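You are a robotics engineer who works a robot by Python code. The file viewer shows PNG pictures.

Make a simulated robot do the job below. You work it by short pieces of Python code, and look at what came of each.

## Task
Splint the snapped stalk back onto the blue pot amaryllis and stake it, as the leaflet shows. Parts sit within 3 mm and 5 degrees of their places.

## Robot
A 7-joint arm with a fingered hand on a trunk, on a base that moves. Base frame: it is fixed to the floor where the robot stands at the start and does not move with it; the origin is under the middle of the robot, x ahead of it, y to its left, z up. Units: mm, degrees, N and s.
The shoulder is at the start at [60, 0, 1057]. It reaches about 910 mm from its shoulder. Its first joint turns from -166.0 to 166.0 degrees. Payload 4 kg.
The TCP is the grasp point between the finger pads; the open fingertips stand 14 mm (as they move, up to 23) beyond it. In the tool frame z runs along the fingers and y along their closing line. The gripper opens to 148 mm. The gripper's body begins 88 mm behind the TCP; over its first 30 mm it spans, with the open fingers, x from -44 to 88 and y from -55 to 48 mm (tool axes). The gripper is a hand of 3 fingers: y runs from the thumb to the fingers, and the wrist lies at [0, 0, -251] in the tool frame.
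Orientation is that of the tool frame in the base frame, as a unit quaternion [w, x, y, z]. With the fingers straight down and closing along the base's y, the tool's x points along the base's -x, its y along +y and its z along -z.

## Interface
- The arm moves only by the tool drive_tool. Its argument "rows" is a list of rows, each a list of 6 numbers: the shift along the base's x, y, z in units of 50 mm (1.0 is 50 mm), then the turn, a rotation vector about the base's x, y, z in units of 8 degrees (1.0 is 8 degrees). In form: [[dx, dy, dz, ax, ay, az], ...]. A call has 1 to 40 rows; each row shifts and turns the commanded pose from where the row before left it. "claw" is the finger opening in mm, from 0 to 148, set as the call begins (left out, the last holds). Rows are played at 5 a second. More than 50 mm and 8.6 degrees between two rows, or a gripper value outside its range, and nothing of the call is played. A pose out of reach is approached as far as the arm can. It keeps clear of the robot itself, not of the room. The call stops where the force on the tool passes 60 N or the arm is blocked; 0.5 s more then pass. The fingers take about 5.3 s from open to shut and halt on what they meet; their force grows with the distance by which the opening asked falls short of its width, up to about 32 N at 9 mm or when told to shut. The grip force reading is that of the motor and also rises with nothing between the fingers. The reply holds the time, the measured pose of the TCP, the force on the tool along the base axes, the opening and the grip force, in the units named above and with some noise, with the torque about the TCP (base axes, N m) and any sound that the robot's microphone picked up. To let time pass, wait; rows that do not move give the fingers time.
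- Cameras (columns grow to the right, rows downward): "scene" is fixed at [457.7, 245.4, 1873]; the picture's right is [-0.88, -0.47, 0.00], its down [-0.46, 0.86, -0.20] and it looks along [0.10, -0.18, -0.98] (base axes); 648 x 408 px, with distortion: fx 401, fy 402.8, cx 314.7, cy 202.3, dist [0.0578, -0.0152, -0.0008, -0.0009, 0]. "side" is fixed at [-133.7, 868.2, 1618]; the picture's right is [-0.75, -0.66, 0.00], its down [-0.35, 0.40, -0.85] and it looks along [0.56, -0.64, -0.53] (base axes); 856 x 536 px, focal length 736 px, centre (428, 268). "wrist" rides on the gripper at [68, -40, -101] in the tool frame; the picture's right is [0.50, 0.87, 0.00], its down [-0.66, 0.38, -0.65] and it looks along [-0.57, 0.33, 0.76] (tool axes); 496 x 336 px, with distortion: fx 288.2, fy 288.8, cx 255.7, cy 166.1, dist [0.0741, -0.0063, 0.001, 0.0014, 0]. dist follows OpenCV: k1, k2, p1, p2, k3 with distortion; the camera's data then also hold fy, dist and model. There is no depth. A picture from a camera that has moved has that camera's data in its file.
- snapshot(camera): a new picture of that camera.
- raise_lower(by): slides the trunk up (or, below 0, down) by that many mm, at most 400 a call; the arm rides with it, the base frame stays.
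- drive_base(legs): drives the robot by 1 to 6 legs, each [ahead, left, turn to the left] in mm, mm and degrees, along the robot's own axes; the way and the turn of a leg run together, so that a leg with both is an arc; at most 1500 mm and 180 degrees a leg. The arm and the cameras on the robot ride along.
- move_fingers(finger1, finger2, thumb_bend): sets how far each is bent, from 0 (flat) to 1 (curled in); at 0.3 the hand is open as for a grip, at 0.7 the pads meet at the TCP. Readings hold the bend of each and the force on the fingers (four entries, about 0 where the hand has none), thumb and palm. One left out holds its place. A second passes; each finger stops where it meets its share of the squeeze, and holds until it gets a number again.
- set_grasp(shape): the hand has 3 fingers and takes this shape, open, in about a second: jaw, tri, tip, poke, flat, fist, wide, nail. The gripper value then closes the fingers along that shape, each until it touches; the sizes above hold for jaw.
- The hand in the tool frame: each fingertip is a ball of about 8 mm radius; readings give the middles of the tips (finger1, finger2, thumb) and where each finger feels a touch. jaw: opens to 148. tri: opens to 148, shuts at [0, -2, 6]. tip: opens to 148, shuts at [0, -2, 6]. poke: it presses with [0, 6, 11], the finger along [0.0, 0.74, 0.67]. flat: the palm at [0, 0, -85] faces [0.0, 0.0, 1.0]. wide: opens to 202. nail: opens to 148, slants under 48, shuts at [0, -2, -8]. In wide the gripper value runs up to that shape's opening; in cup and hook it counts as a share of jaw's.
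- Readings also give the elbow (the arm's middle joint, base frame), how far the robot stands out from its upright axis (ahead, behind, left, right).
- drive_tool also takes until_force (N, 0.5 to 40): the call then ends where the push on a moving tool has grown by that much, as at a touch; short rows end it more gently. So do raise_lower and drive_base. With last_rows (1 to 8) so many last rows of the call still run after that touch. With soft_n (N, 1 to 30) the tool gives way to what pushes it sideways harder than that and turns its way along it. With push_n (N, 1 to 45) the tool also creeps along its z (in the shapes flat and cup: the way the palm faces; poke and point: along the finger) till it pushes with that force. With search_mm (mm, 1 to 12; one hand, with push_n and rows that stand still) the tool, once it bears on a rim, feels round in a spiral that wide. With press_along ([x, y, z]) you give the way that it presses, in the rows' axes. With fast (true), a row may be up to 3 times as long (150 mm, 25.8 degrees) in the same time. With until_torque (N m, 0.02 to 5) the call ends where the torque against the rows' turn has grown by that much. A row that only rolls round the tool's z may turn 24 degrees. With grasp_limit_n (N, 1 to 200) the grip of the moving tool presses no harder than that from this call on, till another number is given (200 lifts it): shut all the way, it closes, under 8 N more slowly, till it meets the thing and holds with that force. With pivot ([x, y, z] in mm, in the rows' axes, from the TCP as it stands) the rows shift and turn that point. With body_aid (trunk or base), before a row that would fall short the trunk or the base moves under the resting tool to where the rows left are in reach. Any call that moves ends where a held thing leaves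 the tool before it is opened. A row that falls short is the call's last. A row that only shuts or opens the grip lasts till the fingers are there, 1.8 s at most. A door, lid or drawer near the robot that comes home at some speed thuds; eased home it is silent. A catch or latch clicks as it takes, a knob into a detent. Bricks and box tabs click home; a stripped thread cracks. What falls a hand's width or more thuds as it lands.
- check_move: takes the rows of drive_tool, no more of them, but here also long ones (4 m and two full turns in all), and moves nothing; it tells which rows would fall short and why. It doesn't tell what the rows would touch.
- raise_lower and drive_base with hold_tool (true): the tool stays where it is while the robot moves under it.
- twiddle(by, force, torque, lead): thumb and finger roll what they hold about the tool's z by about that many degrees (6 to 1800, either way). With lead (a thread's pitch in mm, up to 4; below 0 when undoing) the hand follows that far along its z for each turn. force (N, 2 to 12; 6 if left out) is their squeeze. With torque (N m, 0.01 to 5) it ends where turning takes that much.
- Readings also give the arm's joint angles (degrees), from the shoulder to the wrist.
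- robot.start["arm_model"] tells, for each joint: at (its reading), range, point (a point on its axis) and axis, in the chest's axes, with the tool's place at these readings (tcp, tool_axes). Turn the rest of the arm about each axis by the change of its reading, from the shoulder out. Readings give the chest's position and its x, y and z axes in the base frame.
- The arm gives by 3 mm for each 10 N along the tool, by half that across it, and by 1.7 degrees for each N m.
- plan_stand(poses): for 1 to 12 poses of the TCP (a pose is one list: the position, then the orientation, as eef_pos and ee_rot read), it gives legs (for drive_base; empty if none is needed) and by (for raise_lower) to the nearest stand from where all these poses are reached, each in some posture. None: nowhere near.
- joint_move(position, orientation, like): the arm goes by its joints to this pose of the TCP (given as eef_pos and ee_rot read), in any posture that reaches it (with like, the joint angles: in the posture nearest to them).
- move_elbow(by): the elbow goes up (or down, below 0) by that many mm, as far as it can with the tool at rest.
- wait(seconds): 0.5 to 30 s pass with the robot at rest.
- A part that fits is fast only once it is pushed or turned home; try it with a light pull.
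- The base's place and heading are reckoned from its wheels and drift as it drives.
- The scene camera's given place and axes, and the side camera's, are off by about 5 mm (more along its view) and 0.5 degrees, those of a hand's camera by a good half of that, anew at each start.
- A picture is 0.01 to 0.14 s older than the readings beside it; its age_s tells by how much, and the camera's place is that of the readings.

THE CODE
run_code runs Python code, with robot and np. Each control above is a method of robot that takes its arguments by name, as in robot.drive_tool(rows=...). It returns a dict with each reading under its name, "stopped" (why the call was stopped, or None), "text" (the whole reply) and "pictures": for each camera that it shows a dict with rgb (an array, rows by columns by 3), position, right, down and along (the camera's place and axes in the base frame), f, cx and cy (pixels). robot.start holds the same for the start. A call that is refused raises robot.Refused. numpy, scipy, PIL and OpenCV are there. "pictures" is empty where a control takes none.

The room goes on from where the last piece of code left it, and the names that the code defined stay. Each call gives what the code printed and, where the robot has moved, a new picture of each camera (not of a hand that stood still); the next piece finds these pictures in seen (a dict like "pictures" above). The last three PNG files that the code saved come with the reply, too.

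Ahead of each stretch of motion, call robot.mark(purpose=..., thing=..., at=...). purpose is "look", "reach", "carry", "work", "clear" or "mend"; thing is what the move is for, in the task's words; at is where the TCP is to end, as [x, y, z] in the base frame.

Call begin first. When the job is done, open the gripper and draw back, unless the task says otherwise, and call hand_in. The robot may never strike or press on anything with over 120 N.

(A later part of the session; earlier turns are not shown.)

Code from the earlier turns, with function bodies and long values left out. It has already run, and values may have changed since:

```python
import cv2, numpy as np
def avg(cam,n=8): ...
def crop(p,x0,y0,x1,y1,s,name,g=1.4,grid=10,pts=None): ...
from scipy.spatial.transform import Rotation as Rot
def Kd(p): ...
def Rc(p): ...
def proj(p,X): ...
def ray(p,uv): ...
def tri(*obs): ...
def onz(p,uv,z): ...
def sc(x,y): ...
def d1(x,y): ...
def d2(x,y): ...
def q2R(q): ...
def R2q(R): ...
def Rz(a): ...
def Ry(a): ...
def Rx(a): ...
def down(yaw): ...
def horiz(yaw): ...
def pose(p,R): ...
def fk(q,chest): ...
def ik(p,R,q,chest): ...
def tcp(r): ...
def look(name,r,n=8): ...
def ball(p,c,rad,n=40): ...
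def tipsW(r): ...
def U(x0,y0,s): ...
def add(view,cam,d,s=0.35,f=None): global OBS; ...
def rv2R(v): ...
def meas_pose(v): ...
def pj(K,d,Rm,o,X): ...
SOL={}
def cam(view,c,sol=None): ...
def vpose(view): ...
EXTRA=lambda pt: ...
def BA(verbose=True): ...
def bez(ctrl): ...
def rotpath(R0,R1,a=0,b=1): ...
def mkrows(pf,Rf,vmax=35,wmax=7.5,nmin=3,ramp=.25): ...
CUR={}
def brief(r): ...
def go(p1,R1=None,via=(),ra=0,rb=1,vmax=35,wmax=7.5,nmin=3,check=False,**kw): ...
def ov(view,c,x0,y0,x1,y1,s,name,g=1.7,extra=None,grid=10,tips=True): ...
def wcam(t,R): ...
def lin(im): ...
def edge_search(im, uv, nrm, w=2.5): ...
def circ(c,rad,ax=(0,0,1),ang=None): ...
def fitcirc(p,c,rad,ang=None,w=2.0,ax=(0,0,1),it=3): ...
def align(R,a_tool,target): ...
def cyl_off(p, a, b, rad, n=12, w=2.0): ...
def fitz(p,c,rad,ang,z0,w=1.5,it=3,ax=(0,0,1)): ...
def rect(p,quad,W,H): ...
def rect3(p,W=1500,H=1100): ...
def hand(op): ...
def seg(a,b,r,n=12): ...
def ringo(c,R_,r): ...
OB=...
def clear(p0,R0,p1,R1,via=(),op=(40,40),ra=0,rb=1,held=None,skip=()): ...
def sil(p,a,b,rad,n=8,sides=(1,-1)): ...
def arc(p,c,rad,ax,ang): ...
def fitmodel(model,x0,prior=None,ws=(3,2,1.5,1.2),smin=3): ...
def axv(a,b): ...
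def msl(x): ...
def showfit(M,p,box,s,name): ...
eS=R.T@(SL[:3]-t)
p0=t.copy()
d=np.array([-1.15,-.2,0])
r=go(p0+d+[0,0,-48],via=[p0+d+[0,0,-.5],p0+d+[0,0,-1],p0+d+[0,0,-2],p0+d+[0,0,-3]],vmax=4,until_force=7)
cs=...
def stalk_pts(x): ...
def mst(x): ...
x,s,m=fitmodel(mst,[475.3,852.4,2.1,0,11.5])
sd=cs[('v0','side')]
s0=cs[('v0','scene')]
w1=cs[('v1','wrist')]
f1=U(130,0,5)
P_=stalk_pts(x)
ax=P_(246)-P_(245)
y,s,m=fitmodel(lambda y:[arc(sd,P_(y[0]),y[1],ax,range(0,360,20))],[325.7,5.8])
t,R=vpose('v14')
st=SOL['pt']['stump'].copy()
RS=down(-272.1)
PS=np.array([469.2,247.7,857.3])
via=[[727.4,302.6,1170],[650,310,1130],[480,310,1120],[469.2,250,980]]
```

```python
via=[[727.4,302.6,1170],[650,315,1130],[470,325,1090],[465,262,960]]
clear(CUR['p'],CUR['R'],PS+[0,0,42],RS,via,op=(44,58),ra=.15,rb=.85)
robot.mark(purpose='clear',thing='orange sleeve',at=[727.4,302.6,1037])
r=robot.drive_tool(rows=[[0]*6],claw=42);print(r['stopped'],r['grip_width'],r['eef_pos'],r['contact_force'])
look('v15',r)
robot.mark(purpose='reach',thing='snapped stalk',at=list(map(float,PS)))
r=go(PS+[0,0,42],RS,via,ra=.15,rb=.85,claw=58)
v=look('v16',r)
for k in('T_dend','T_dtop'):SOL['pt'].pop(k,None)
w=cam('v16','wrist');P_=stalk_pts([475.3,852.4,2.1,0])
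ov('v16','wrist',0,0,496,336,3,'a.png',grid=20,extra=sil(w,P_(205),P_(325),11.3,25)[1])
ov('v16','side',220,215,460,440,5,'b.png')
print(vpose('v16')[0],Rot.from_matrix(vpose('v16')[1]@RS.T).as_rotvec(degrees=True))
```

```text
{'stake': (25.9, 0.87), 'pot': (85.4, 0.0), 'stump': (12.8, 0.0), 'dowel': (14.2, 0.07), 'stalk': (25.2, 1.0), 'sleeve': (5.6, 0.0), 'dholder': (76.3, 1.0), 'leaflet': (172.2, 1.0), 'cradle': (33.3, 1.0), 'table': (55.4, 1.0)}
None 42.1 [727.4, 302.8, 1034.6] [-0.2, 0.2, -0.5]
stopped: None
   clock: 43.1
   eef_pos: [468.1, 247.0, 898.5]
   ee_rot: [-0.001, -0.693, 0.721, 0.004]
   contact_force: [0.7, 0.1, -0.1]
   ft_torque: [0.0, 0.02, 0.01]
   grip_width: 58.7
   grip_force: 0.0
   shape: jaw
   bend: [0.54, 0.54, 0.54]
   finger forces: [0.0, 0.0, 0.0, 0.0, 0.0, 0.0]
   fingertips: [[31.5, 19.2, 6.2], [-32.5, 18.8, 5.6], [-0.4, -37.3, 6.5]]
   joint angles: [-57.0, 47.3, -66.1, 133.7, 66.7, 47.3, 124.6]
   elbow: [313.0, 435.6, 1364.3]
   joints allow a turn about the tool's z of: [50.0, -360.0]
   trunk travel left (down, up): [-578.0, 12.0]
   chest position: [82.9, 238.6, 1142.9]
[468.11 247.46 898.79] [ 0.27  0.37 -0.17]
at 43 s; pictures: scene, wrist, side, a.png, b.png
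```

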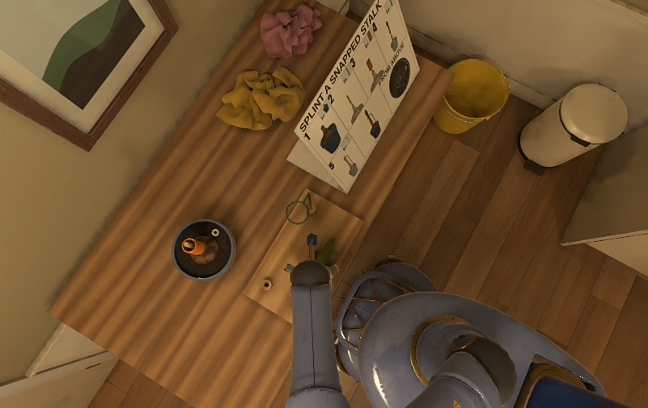

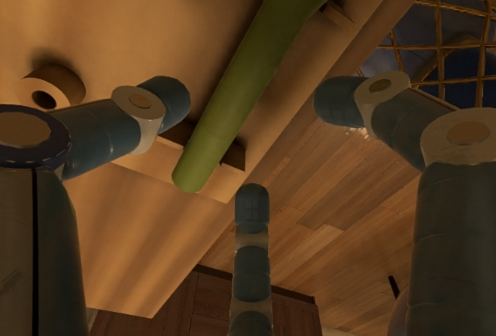

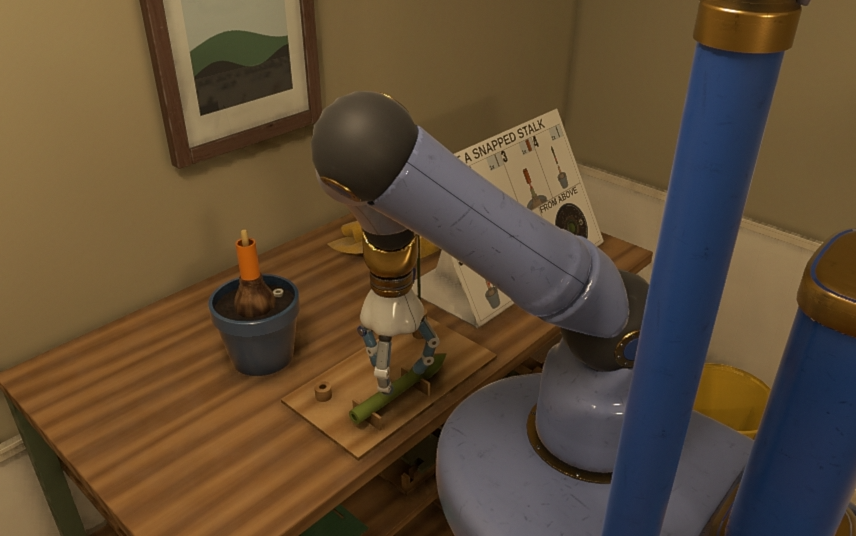

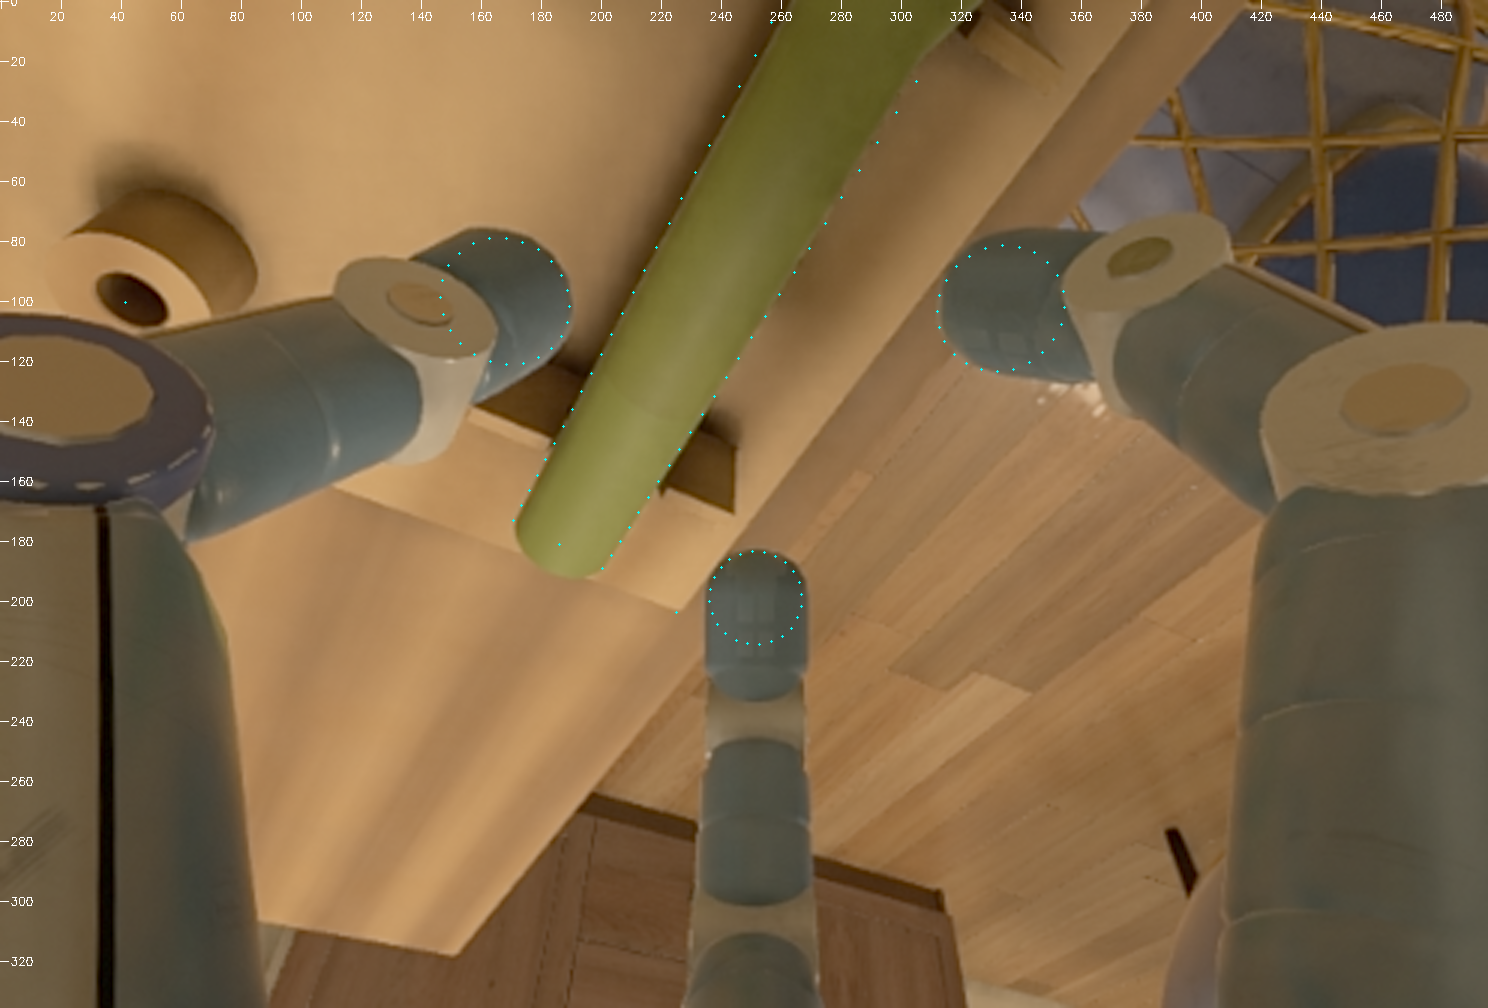

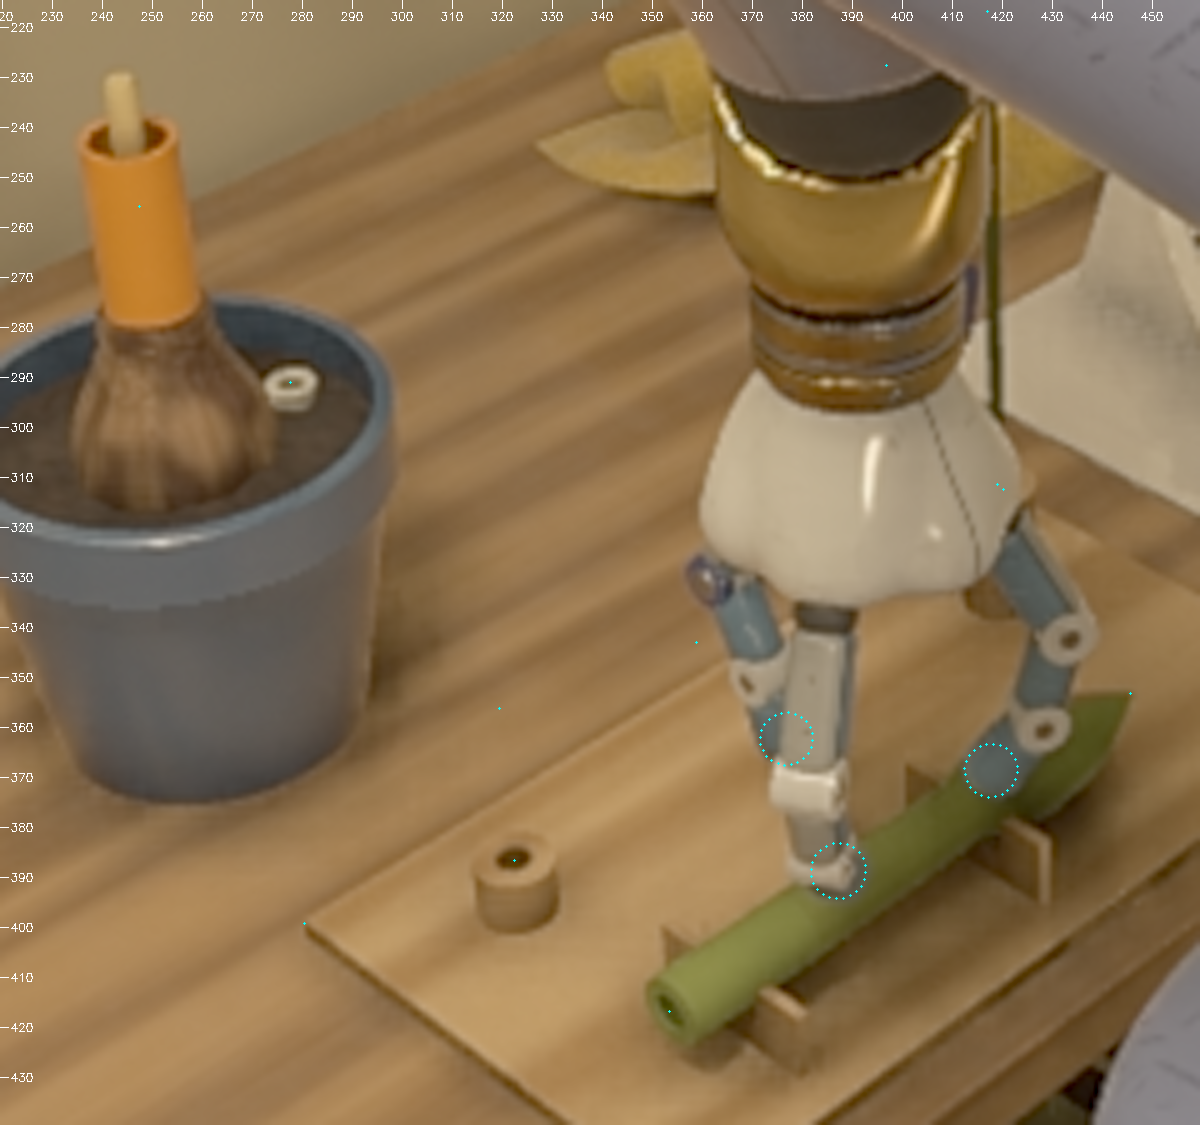

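```python
w=cam('v16','wrist');d=fitcirc(w,onz(w,(43.7,99.5),SOL['pt']['dhole'][2]),5.6);print(d)
add('v16','wrist',{'dhole':d[2]},.35);add('v16','wrist',{'bC':(226.5,203.5)},.7)
add('v16','side',{'tip0':(417.7,368.2)},.6)
BA(False);cs={k:cam(*k) for k in list(cs)+[('v16','wrist')]}
def silc(p,P_,ys,rf):
    X=[];X2=[]
    for y in ys:
        _,a,b=sil(p,P_(y),P_(y+1),rf(y),1);X.append(a);X2.append(b)
    return p,np.vstack(X),np.vstack(X2)
def mst(x):
    P_=stalk_pts(x);M=[];rf=lambda y:np.interp(y,[205,280],[x[5],x[4]])
    for k,p in cs.items():
        ys=list(np.linspace(212,262,10))+([] if k[0] in('v3','v4') else [268,274,280,310,314,318,322])
        M.append(silc(p,P_,ys,rf))
    return M
x,s,m=fitmodel(mst,[475.3,852.4,2.1,0,11.3,10]);print(x,s,m);STK=x
t,R=vpose('v16');print(t,R.T@(stalk_pts(x)(247.5)-t),R[:,0])
```

```text
(array([565.68, 306.25, 847.94]), np.float64(5.61), array([43.7 , 99.74]), 0.1)
[474.83 851.69   2.34  -0.61  11.62  10.45] [0.05 0.16 0.07 0.25 0.07 0.08] 0.29696355315622697
[468.48 247.59 899.06] [ 0.06 -6.75 47.36] [-0.04 -1.   -0.  ]
at 43 s; pictures: none, as the robot has not moved
```

```python
CUR['p'],CUR['R']=t.copy(),R.copy()
PS=np.array([469.2,247.7,857.4]);RS=down(-272.2)
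robot.mark(purpose='reach',thing='snapped stalk',at=list(map(float,PS)))
r=go(PS,RS,vmax=16,claw=54)
r=robot.drive_tool(rows=[[0]*6],claw=0,grasp_limit_n=16);brief(r)
v=look('v17',r)
w=cam('v17','wrist');P_=stalk_pts(STK)
ov('v17','wrist',0,0,496,336,3,'a.png',grid=20,extra=sil(w,P_(205),P_(325),11.3,25)[1])
ov('v17','side',330,330,460,440,8,'b.png')
print(vpose('v17')[0])
```

```text
stopped: None
   clock: 44.4
   eef_pos: [469.0, 246.4, 857.5]
   ee_rot: [-0.002, -0.693, 0.721, 0.0]
   contact_force: [-0.5, 0.1, 0.3]
   ft_torque: [-0.01, -0.02, 0.04]
   grip_width: 53.7
   grip_force: 0.1
   shape: jaw
   bend: [0.56, 0.56, 0.55]
   finger forces: [0.0, 0.0, 0.0, 0.0, 0.0, 0.0]
   fingertips: [[29.9, 17.4, 6.5], [-30.3, 17.9, 5.9], [0.3, -35.5, 5.6]]
   joint angles: [-51.9, 51.4, -58.0, 133.5, 75.6, 43.0, 118.6]
   elbow: [338.9, 438.1, 1338.1]
   joints allow a turn about the tool's z of: [50.0, -360.0]
   trunk travel left (down, up): [-578.0, 12.0]
   chest position: [82.8, 238.6, 1142.9]
stopped: None
   clock: 47.7
   eef_pos: [469.1, 246.4, 857.5]
   ee_rot: [-0.002, -0.692, 0.722, 0.0]
   contact_force: [0.0, -0.5, -0.4]
   mean force: [-0.77, 0.16, 0.33]
   ft_torque: [-0.02, -0.01, -0.03]
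   grip_width: 24.4
   grip_force: 16.3
   shape: jaw
   bend: [0.7, 0.72, 0.61]
   finger forces: [9.4, 16.1, 0.0, 0.0, 15.5, 0.0]
   fingertips: [[11.0, 6.9, 0.8], [-1.4, 7.8, 3.4], [-0.4, -23.7, 6.8]]
   touch: [[8.8, 3.7, 2.4], [-0.3, 3.8, 3.0], [-0.8, -18.5, 6.4]]
   joint angles: [-51.9, 51.4, -58.0, 133.5, 75.6, 43.0, 118.6]
   elbow: [338.9, 438.1, 1338.1]
   joints allow a turn about the tool's z of: [50.0, -360.0]
   trunk travel left (down, up): [-578.0, 12.0]
   chest position: [82.9, 238.5, 1142.9]
[468.39 246.76 857.3 ]
at 48 s; pictures: scene, wrist, side, a.png, b.png
```

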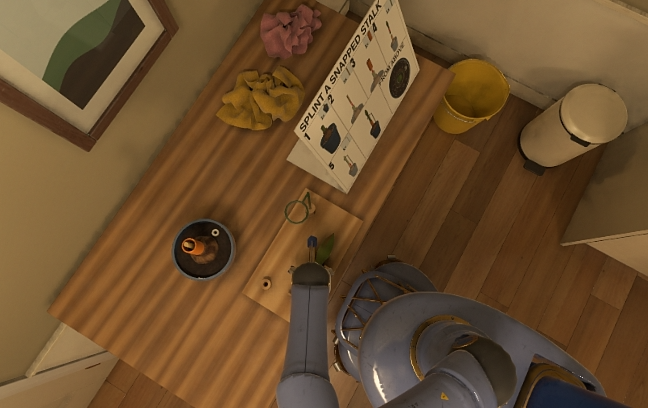

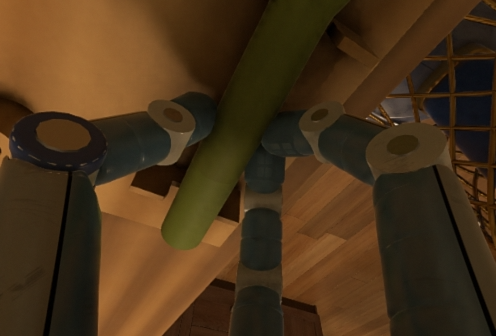

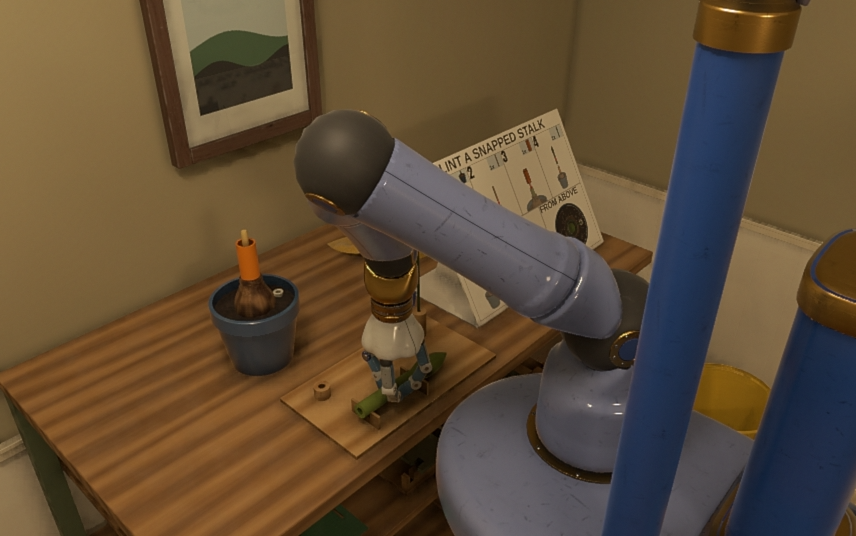

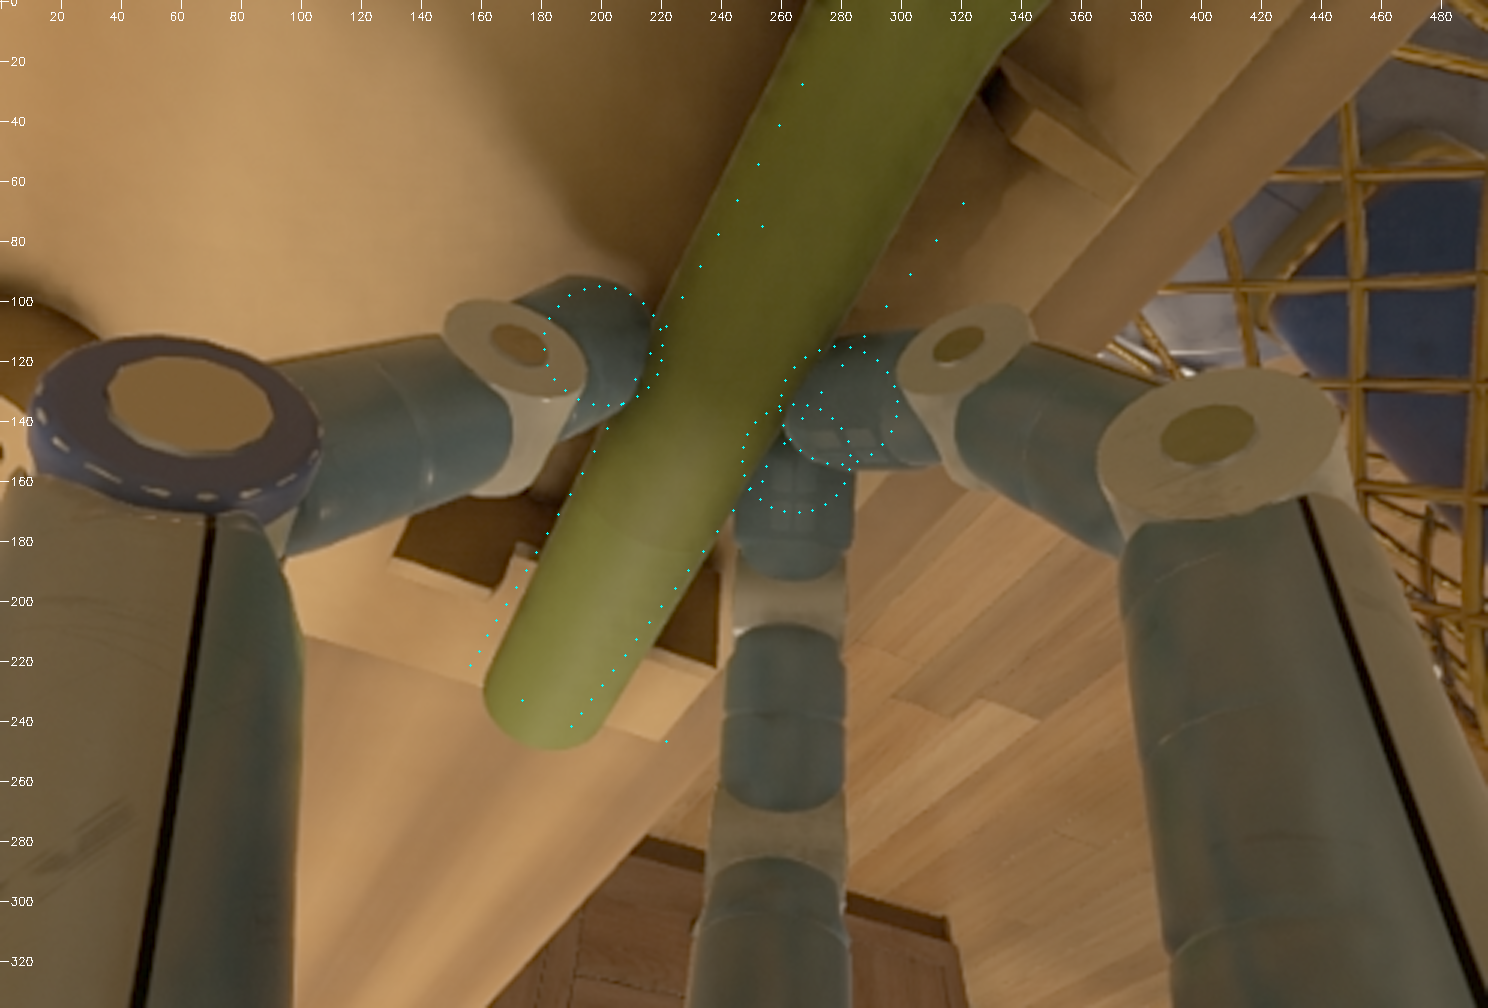

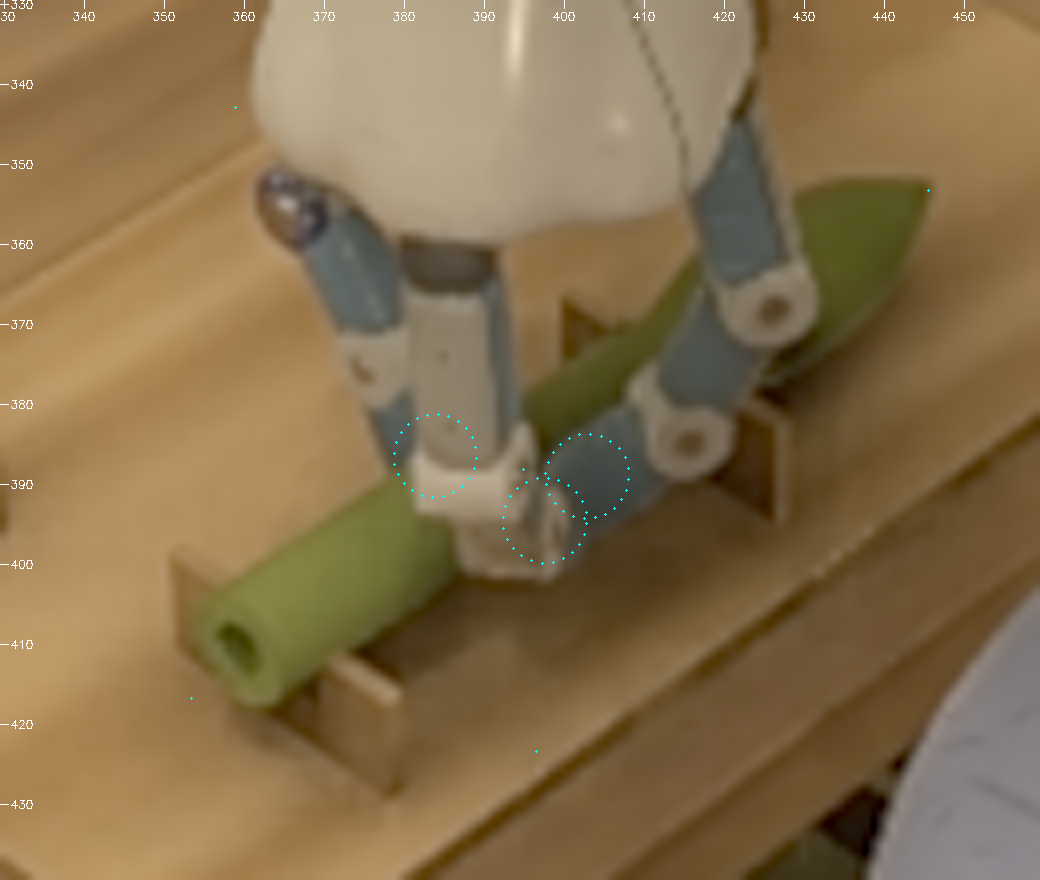

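```python
t,R=vpose('v17');w=cam('v17','wrist');sd=cam('v17','side')
PROF=lambda s:np.interp(s,[0,45,120],[11.55,11.55,10.3])
def silp(p,E,ax,ss,sides=(1,-1),dr=0):
    X=[];X2=[]
    for s in ss:
        _,a,b=sil(p,E+ax*s,E+ax*(s+1),PROF(s)+dr,1,sides);X.append(a);X2.append(b)
    return p,np.vstack(X),np.vstack(X2)
E=tri((w,(181,235)),(sd,(359.3,410.3)));print(E);E=E[0]
Tp=tri((sd,(445.8,352.2)),(cam('v17','scene'),(333,234)));print(Tp,np.linalg.norm(Tp[0]-E));Tp=Tp[0]
eT=R.T@(E-t);aT=R.T@(Tp-E);aT/=np.linalg.norm(aT);print(eT,aT)
held=np.vstack([seg(eT+aT*8,eT+aT*130,12),seg(eT+aT*145,eT+aT*187,18,4)])
OB['stake']=OB['stake']+[3,1.5,0,0]
CUR['p'],CUR['R']=np.array([469,247,857.4]),RS
via=[[469,248,970],[490,310,1080],[620,300,1180]];p1=[690,292,1172]
clear(CUR['p'],CUR['R'],p1,horiz(15),via,op=(20,20),ra=.2,held=held,skip=('stalk','cradle'))
go(p1,horiz(15),via,ra=.2,vmax=30,check=True)
```

```text
(array([475.62, 315.31, 859.67]), [array([-0.,  0.]), array([0., 0.])])
(array([478.31, 113.82, 845.32]), [array([-0.7,  0. ]), array([ 0.4, -0.1])]) 202.01226797535884
[-68.78  -4.38  -2.52] [ 1.   -0.05  0.07]
{'stake': (-7.0, 0.4), 'pot': (127.0, 0.15), 'stump': (83.3, 1.0), 'dowel': (48.8, 1.0), 'sleeve': (59.0, 1.0), 'dholder': (63.5, 0.0), 'leaflet': (112.6, 0.0), 'table': (1.3, 0.0)}
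28 every row is in reach
fingertips at the last pose, as now bent (base frame): [[693.0, 286.0, 1183.0], [696.0, 286.0, 1171.0], [690.0, 317.0, 1172.0]]
at 48 s; pictures: scene, wrist, side
```

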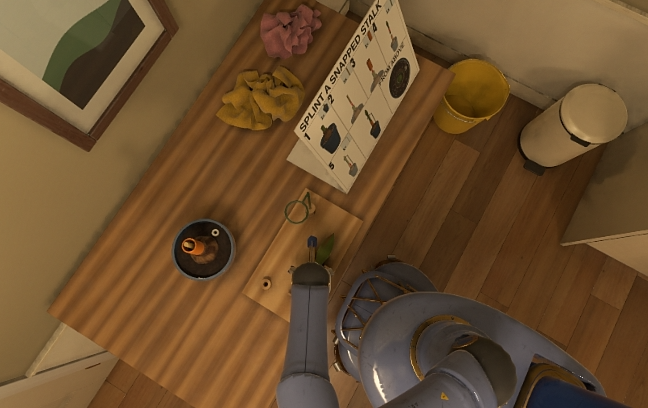

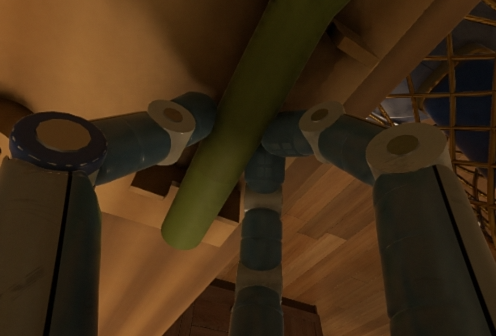

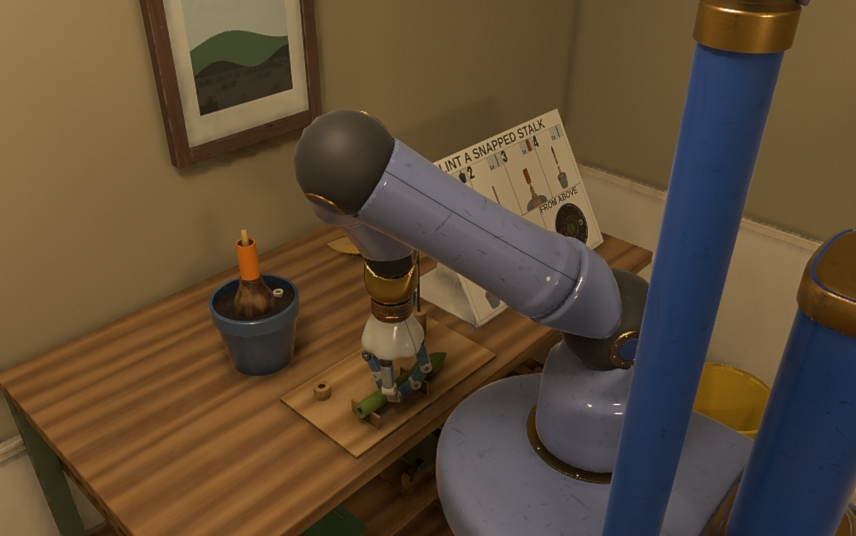

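```python
via=[[469,250,960],[475,400,1030],[600,380,1180]];p1=[690,305,1163]
clear(CUR['p'],CUR['R'],p1,horiz(15),via,op=(20,20),ra=.25,held=held,skip=('stalk','cradle'))
go(p1,horiz(15),via,ra=.25,vmax=30,check=True)
ch=np.array(r['chest position']);q=np.array(r['joint angles'])
pf=bez([CUR['p'],*via,p1]);Rf=rotpath(CUR['R'],horiz(15),.25,1)
for s in np.linspace(0,1,21):
    q,e=ik(pf(s),Rf(s),q,ch)
    if round(s*20)%2==0:print(pf(s).round(0),q.round(0),round(e,1))
```

```text
{'stake': (37.2, 0.2), 'pot': (124.2, 0.2), 'stump': (75.1, 1.0), 'dowel': (42.1, 1.0), 'sleeve': (50.9, 1.0), 'dholder': (63.5, 0.0), 'leaflet': (112.6, 0.0), 'table': (1.3, 0.0)}
28 would fall short: row 24, 25, 26, 27 (row 24: joint 5 at its end (1 is at the shoulder); short by 9.0 mm and 3.0 degrees; another posture of the arm reaches the last pose; with body_aid the robot looks for a place from which the rows are in reach)
fingertips at the last pose, as now bent (base frame): [[693.0, 299.0, 1174.0], [696.0, 299.0, 1162.0], [690.0, 330.0, 1163.0]]
[469. 247. 857.] [-52.  51. -58. 133.  76.  43. 118.] 0.0
[470. 256. 897.] [-58.  47. -65. 134.  67.  46. 126.] 0.0
[474. 275. 935.] [-66.  45. -73. 132.  60.  51. 134.] 0.0
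[482. 299. 972.] [-80.  44. -82. 132.  56.  49. 139.] 0.0
[ 497.  323. 1010.] [-97.  46. -92. 134.  54.  42. 138.] 0.0
[ 518.  342. 1048.] [-108.   49.  -97.  136.   53.   33.  133.] 0.0
[ 545.  354. 1084.] [-114.   47.  -98.  137.   53.   18.  125.] 0.0
[ 578.  356. 1117.] [-115.   36.  -94.  140.   46.   -5.  117.] 0.0
[ 614.  349. 1144.] [-105.   24.  -86.  143.   27.  -29.  116.] 0.0
[ 652.  331. 1161.] [-81.  25. -72. 143.   1. -51. 124.] 0.0
[ 690.  305. 1163.] [-57.  39. -65. 138. -15. -77. 129.] 0.0
at 48 s; pictures: scene, wrist, side
```

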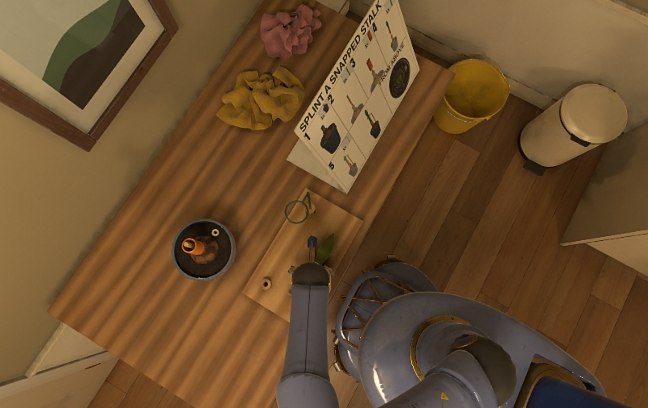

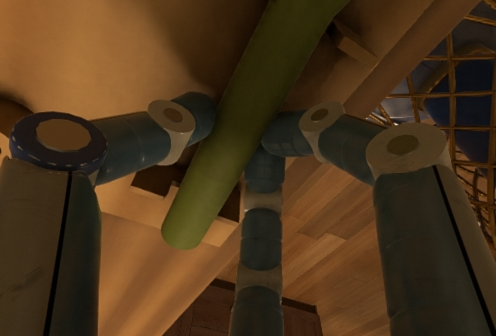

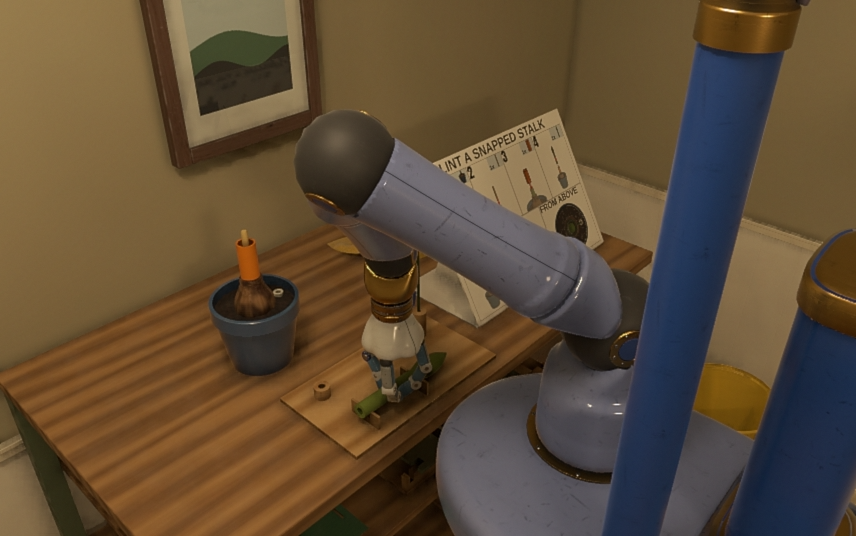

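```python
def trial(via,p1,R1,ra,rb=1):
    print(via,p1,ra,rb);clear(CUR['p'],CUR['R'],p1,R1,via,op=(20,20),ra=ra,rb=rb,held=held,skip=('stalk','cradle','pot','stump','dholder','leaflet','sleeve'))
    rows=mkrows(bez([CUR['p'],*via,p1]),rotpath(CUR['R'],R1,ra,rb),30,7.5)
    ex=[[*((np.array([727,300,1140])-p1)/50),0,0,0],[0,0,-1,0,0,0]]
    out=[robot.check_move(rows=rows+[list(map(float,e)) for e in ex]+[[0,0,0,*map(float,R1[:,2]*a/8)]])['text'].split('\n')[0][:110] for a in (0,80,-80)]
    print('  ',len(rows),out)
for via,ra in (([[469,250,970],[465,310,1100],[600,295,1190]],.3),([[469,250,970],[465,330,1080],[600,310,1190]],.3),([[469,250,970],[465,345,1060],[610,320,1180]],.25),([[469,250,990],[460,300,1130],[600,270,1200]],.3)):
    for psi in (15,22):
        trial(via,[690,292,1163],horiz(psi),ra)
```

```text
[[469, 250, 970], [465, 310, 1100], [600, 295, 1190]] [690, 292, 1163] 0.3 1
{'stake': (-1.9, 0.42), 'dowel': (42.0, 1.0), 'table': (1.3, 0.0)}
   30 ['every row is in reach', 'would fall short: row 27 (row 27: joint 5 at its end (1 is at the shoulder); short by 7.0 mm and 3.0 degrees; ', 'would fall short: row 27 (row 27: joint 5 at its end (1 is at the shoulder); short by 7.0 mm and 3.0 degrees; ']
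[[469, 250, 970], [465, 310, 1100], [600, 295, 1190]] [690, 292, 1163] 0.3 1
{'stake': (-2.8, 0.42), 'dowel': (42.3, 1.0), 'table': (1.3, 0.0)}
   31 ['every row is in reach', 'every row is in reach', 'every row is in reach']
[[469, 250, 970], [465, 330, 1080], [600, 310, 1190]] [690, 292, 1163] 0.3 1
{'stake': (4.8, 0.43), 'dowel': (42.0, 1.0), 'table': (1.3, 0.0)}
   30 ['would fall short: row 26, 27, 28, 31, 32 (row 26: joint 5 at its end (1 is at the shoulder); short by 5.0 mm a', 'would fall short: row 26, 27, 28 (row 26: joint 5 at its end (1 is at the shoulder); short by 5.0 mm and 2.0 d', 'would fall short: row 26, 27, 28 (row 26: joint 5 at its end (1 is at the shoulder); short by 5.0 mm and 2.0 d']
[[469, 250, 970], [465, 330, 1080], [600, 310, 1190]] [690, 292, 1163] 0.3 1
{'stake': (4.4, 0.43), 'dowel': (42.3, 1.0), 'table': (1.3, 0.0)}
   31 ['every row is in reach', 'every row is in reach', 'every row is in reach']
[[469, 250, 970], [465, 345, 1060], [610, 320, 1180]] [690, 292, 1163] 0.25 1
{'stake': (11.5, 0.42), 'dowel': (42.0, 1.0), 'table': (1.3, 0.0)}
   29 ['would fall short: row 25, 26, 27, 30, 31 (row 25: joint 5 at its end (1 is at the shoulder); short by 7.0 mm a', 'would fall short: row 25, 26, 27, 28, 29, 30, 31, 32 (row 25: joint 5 at its end (1 is at the shoulder); short', 'would fall short: row 25, 26, 27, 28, 29, 30, 31, 32 (row 25: joint 5 at its end (1 is at the shoulder); short']
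[[469, 250, 970], [465, 345, 1060], [610, 320, 1180]] [690, 292, 1163] 0.25 1
{'stake': (11.6, 0.42), 'dowel': (42.3, 1.0), 'table': (1.3, 0.0)}
   29 ['every row is in reach', 'every row is in reach', 'every row is in reach']
[[469, 250, 990], [460, 300, 1130], [600, 270, 1200]] [690, 292, 1163] 0.3 1
{'stake': (-0.2, 0.4), 'dowel': (42.0, 1.0), 'table': (1.3, 0.0)}
   31 ['every row is in reach', 'every row is in reach', 'every row is in reach']
[[469, 250, 990], [460, 300, 1130], [600, 270, 1200]] [690, 292, 1163] 0.3 1
{'stake': (-1.6, 0.4), 'dowel': (42.3, 1.0), 'table': (1.3, 0.0)}
   31 ['every row is in reach', 'every row is in reach', 'every row is in reach']
at 48 s; pictures: scene, wrist, side
```

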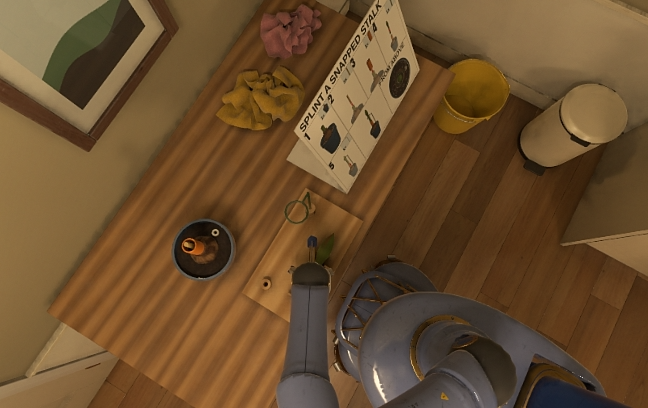

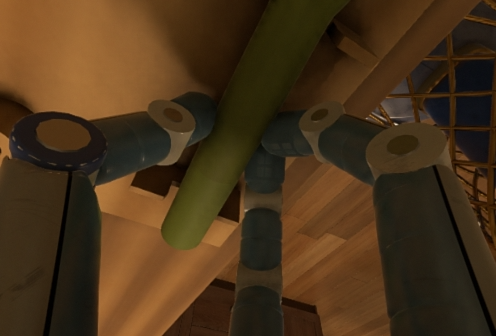

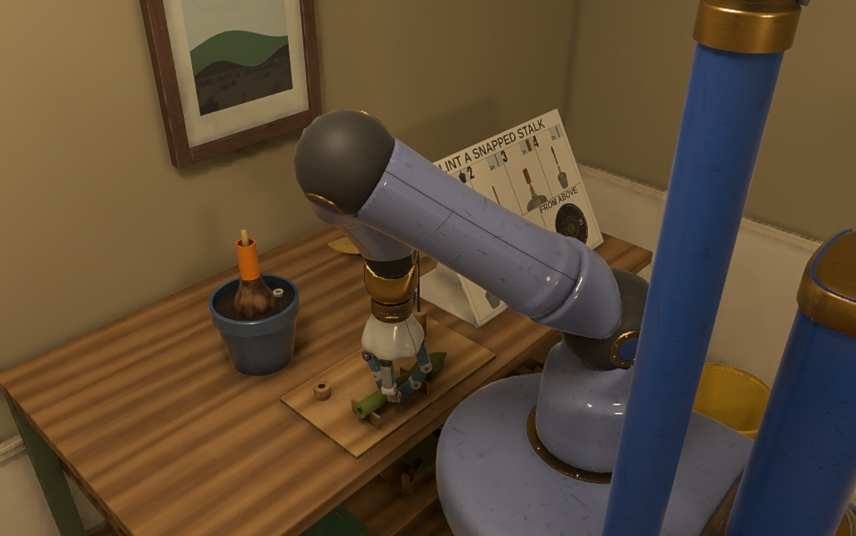

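```python
via=[[469,250,960],[472,395,1030],[600,365,1180]];p1=np.array([690,292,1163.])
for psi in (22,25,28):
    R1=align(horiz(psi),aT,np.array([0,0,1.]))
    clear(CUR['p'],CUR['R'],p1,R1,via,op=(20,20),ra=.25,held=held,skip=('stalk','cradle','pot','stump','dholder','leaflet','sleeve'))
    p2=st-R1@eT
    clear(p1,R1,p2,R1,[p2+[0,0,70]],op=(20,20),skip=('stalk','cradle'))
    rows=mkrows(bez([CUR['p'],*via,p1]),rotpath(CUR['R'],R1,.25,1),30,7.5)
    way=[(p1,R1),(p2+[0,0,55],R1),(p2,R1),(p2-45*R1[:,2]+[0,0,20],R1),(np.array([650,220,1170.]),horiz(28)),(np.array([515,60,1150.]),horiz(30)),(np.array([515,60,1010.]),horiz(30)),(np.array([560,89,1010.]),horiz(30)),(np.array([722,252,1190.]),horiz(30)),(np.array([722,252,1060.]),horiz(30))]
    for (a,Ra),(b,Rb) in zip(way[:-1],way[1:]):rows.append([float(x) for x in np.r_[(b-a)/50,Rot.from_matrix(Rb@Ra.T).as_rotvec(degrees=True)/8]])
    print(psi,len(rows),robot.check_move(rows=rows)['text'])
```

```text
{'stake': (36.7, 0.2), 'dowel': (40.4, 1.0), 'table': (1.3, 0.0)}
{'stake': (10.7, 1.0), 'pot': (86.8, 1.0), 'stump': (25.7, 1.0), 'dowel': (6.4, 1.0), 'sleeve': (3.4, 1.0), 'dholder': (193.8, 1.0), 'leaflet': (181.5, 1.0), 'table': (188.1, 1.0)}
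22 38 would fall short: row 23, 24, 25, 26, 27, 28, 29, 30, 31 (row 23: joint 4, 5 at its end (1 is at the shoulder); short by 4.0 mm and 2.0 degrees; another posture of the arm reaches the last pose; with body_aid the robot looks for a place from which the rows are in reach)
fingertips at the last pose, as now bent (base frame): [[727.0, 247.0, 1071.0], [730.0, 248.0, 1059.0], [716.0, 276.0, 1060.0]]
{'stake': (36.7, 0.2), 'dowel': (40.7, 1.0), 'table': (1.3, 0.0)}
{'stake': (-1.2, 1.0), 'pot': (86.8, 1.0), 'stump': (25.7, 1.0), 'dowel': (6.4, 1.0), 'sleeve': (3.5, 1.0), 'dholder': (196.0, 1.0), 'leaflet': (168.8, 1.0), 'table': (188.1, 1.0)}
25 38 would fall short: row 19, 20, 21, 22 (row 19: joint 4 at its end (1 is at the shoulder); short by 7.0 mm and 3.0 degrees; another posture of the arm reaches the last pose; with body_aid the robot looks for a place from which the rows are in reach)
fingertips at the last pose, as now bent (base frame): [[727.0, 247.0, 1071.0], [730.0, 247.0, 1059.0], [715.0, 276.0, 1060.0]]
{'stake': (36.7, 0.2), 'dowel': (41.0, 1.0), 'table': (1.3, 0.0)}
{'stake': (-13.0, 1.0), 'pot': (86.7, 1.0), 'stump': (25.7, 1.0), 'dowel': (6.4, 1.0), 'sleeve': (3.4, 1.0), 'dholder': (198.3, 1.0), 'leaflet': (156.0, 1.0), 'table': (188.1, 1.0)}
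28 39 would fall short: row 19, 20, 21, 22, 23, 24 (row 19: joint 4 at its end (1 is at the shoulder); short by 8.0 mm and 4.0 degrees; another posture of the arm reaches the last pose; with body_aid the robot looks for a place from which the rows are in reach)
fingertips at the last pose, as now bent (base frame): [[727.0, 247.0, 1071.0], [730.0, 247.0, 1059.0], [716.0, 276.0, 1060.0]]
at 48 s; pictures: scene, wrist, side
```

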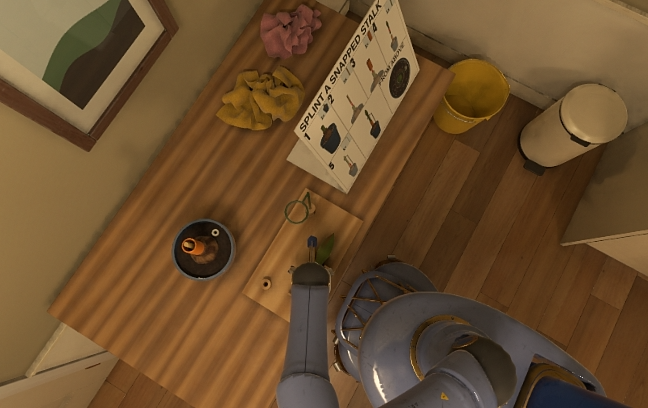

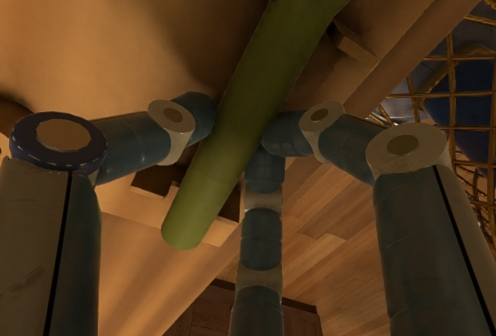

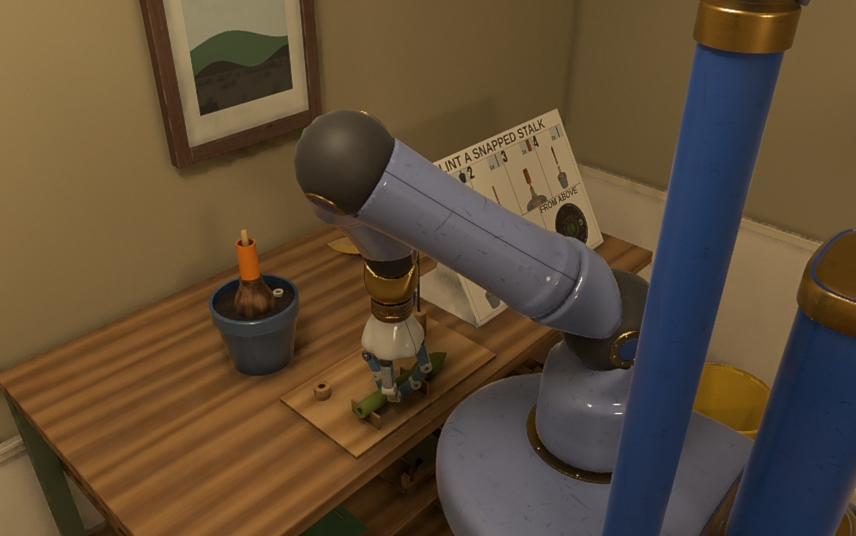

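```python
R1=align(horiz(8),aT,np.array([0,0,1.]));p1=np.array([700,296,1163.])
pL=np.array([520,335,1050.]);viaL=[[469,250,950],[475,320,1000]]
clear(CUR['p'],CUR['R'],pL,RS,viaL,op=(20,20),held=held,skip=('stalk','cradle'))
go(pL,RS,viaL,vmax=30,check=True)
q=np.array(r['joint angles']);pf=bez([CUR['p'],*viaL,pL])
for s in np.linspace(0,1,11):q,e=ik(pf(s),RS,q,ch)
qT,e=ik(p1,R1,np.array([-35,35,-38,135,-5,-78,115.]),ch);print(q.round(0),qT.round(0),e)
def jclear(qa,qb,held=None,skip=(),op=20):
    best={}
    for s in np.linspace(0,1,41):
        p,R,J=fk(qa+(qb-qa)*s,ch);H=hand(op)
        if held is not None:H=np.vstack([H,held])
        C=np.vstack([H[:,:3]@R.T+p,np.linspace(J[3],J[5],8)]);rad=np.r_[H[:,3],np.full(8,55)]
        if round(s*40)%5==0:print(round(s,2),p.round(0),R[:,2])
        for k,O in OB.items():
            if k in skip:continue
            d=(np.linalg.norm(C[:,None]-O[None,:,:3],axis=2)-rad[:,None]-O[None,:,3]).min()
            if k not in best or d<best[k][0]:best[k]=(round(float(d),1),round(float(s),2))
    print(best)
jclear(q,qT,held,('stalk','cradle'))
p2=st-R1@eT;clear(p1,R1,p2,R1,[p2+[0,0,70]],op=(20,20),skip=('stalk','cradle'));print(ik(p2,R1,qT,ch),ik(p2-50*R1[:,2],R1,qT,ch))
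```

```text
{'stake': (31.9, 0.35), 'pot': (127.0, 0.28), 'stump': (149.1, 1.0), 'dowel': (141.6, 1.0), 'sleeve': (135.6, 1.0), 'dholder': (63.5, 0.0), 'leaflet': (112.6, 0.0), 'table': (1.3, 0.0)}
11 every row is in reach
fingertips at the last pose, as now bent (base frame): [[513.0, 325.0, 1049.0], [513.0, 337.0, 1046.0], [545.0, 335.0, 1044.0]]
[-77.  44. -87. 114.  47.  71. 154.] [-39.  29. -38. 137.  -2. -76. 112.] 0.00160803707143634
0.0 [ 520.  335. 1050.] [ 0.  0. -1.]
0.12 [ 556.  272. 1027.] [ 0.14 -0.18 -0.97]
0.25 [ 590.  221. 1018.] [ 0.29 -0.32 -0.9 ]
0.38 [ 625.  186. 1021.] [ 0.45 -0.41 -0.8 ]
0.5 [ 659.  173. 1033.] [ 0.62 -0.42 -0.66]
0.62 [ 689.  181. 1054.] [ 0.78 -0.36 -0.51]
0.75 [ 709.  209. 1082.] [ 0.91 -0.23 -0.33]
0.88 [ 714.  250. 1118.] [ 0.99 -0.05 -0.14]
1.0 [ 700.  296. 1163.] [0.99 0.14 0.07]
{'stake': (-6.5, 0.33), 'pot': (62.2, 0.55), 'stump': (41.7, 0.88), 'dowel': (18.4, 0.93), 'sleeve': (20.4, 0.9), 'dholder': (134.6, 0.25), 'leaflet': (84.6, 0.35)}
{'stake': (64.2, 1.0), 'pot': (86.7, 1.0), 'stump': (25.7, 1.0), 'dowel': (6.4, 1.0), 'sleeve': (3.4, 1.0), 'dholder': (181.4, 1.0), 'leaflet': (239.1, 1.0), 'table': (188.1, 1.0)}
(array([-33.3 ,  45.15, -32.97, 130.33,   2.4 , -84.01, 115.49]), np.float64(0.0034020502466227467)) (array([-34.12,  43.77, -33.01, 139.68,   2.61, -91.91, 115.26]), np.float64(0.004494746356494783))
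at 48 s; pictures: scene, wrist, side
```

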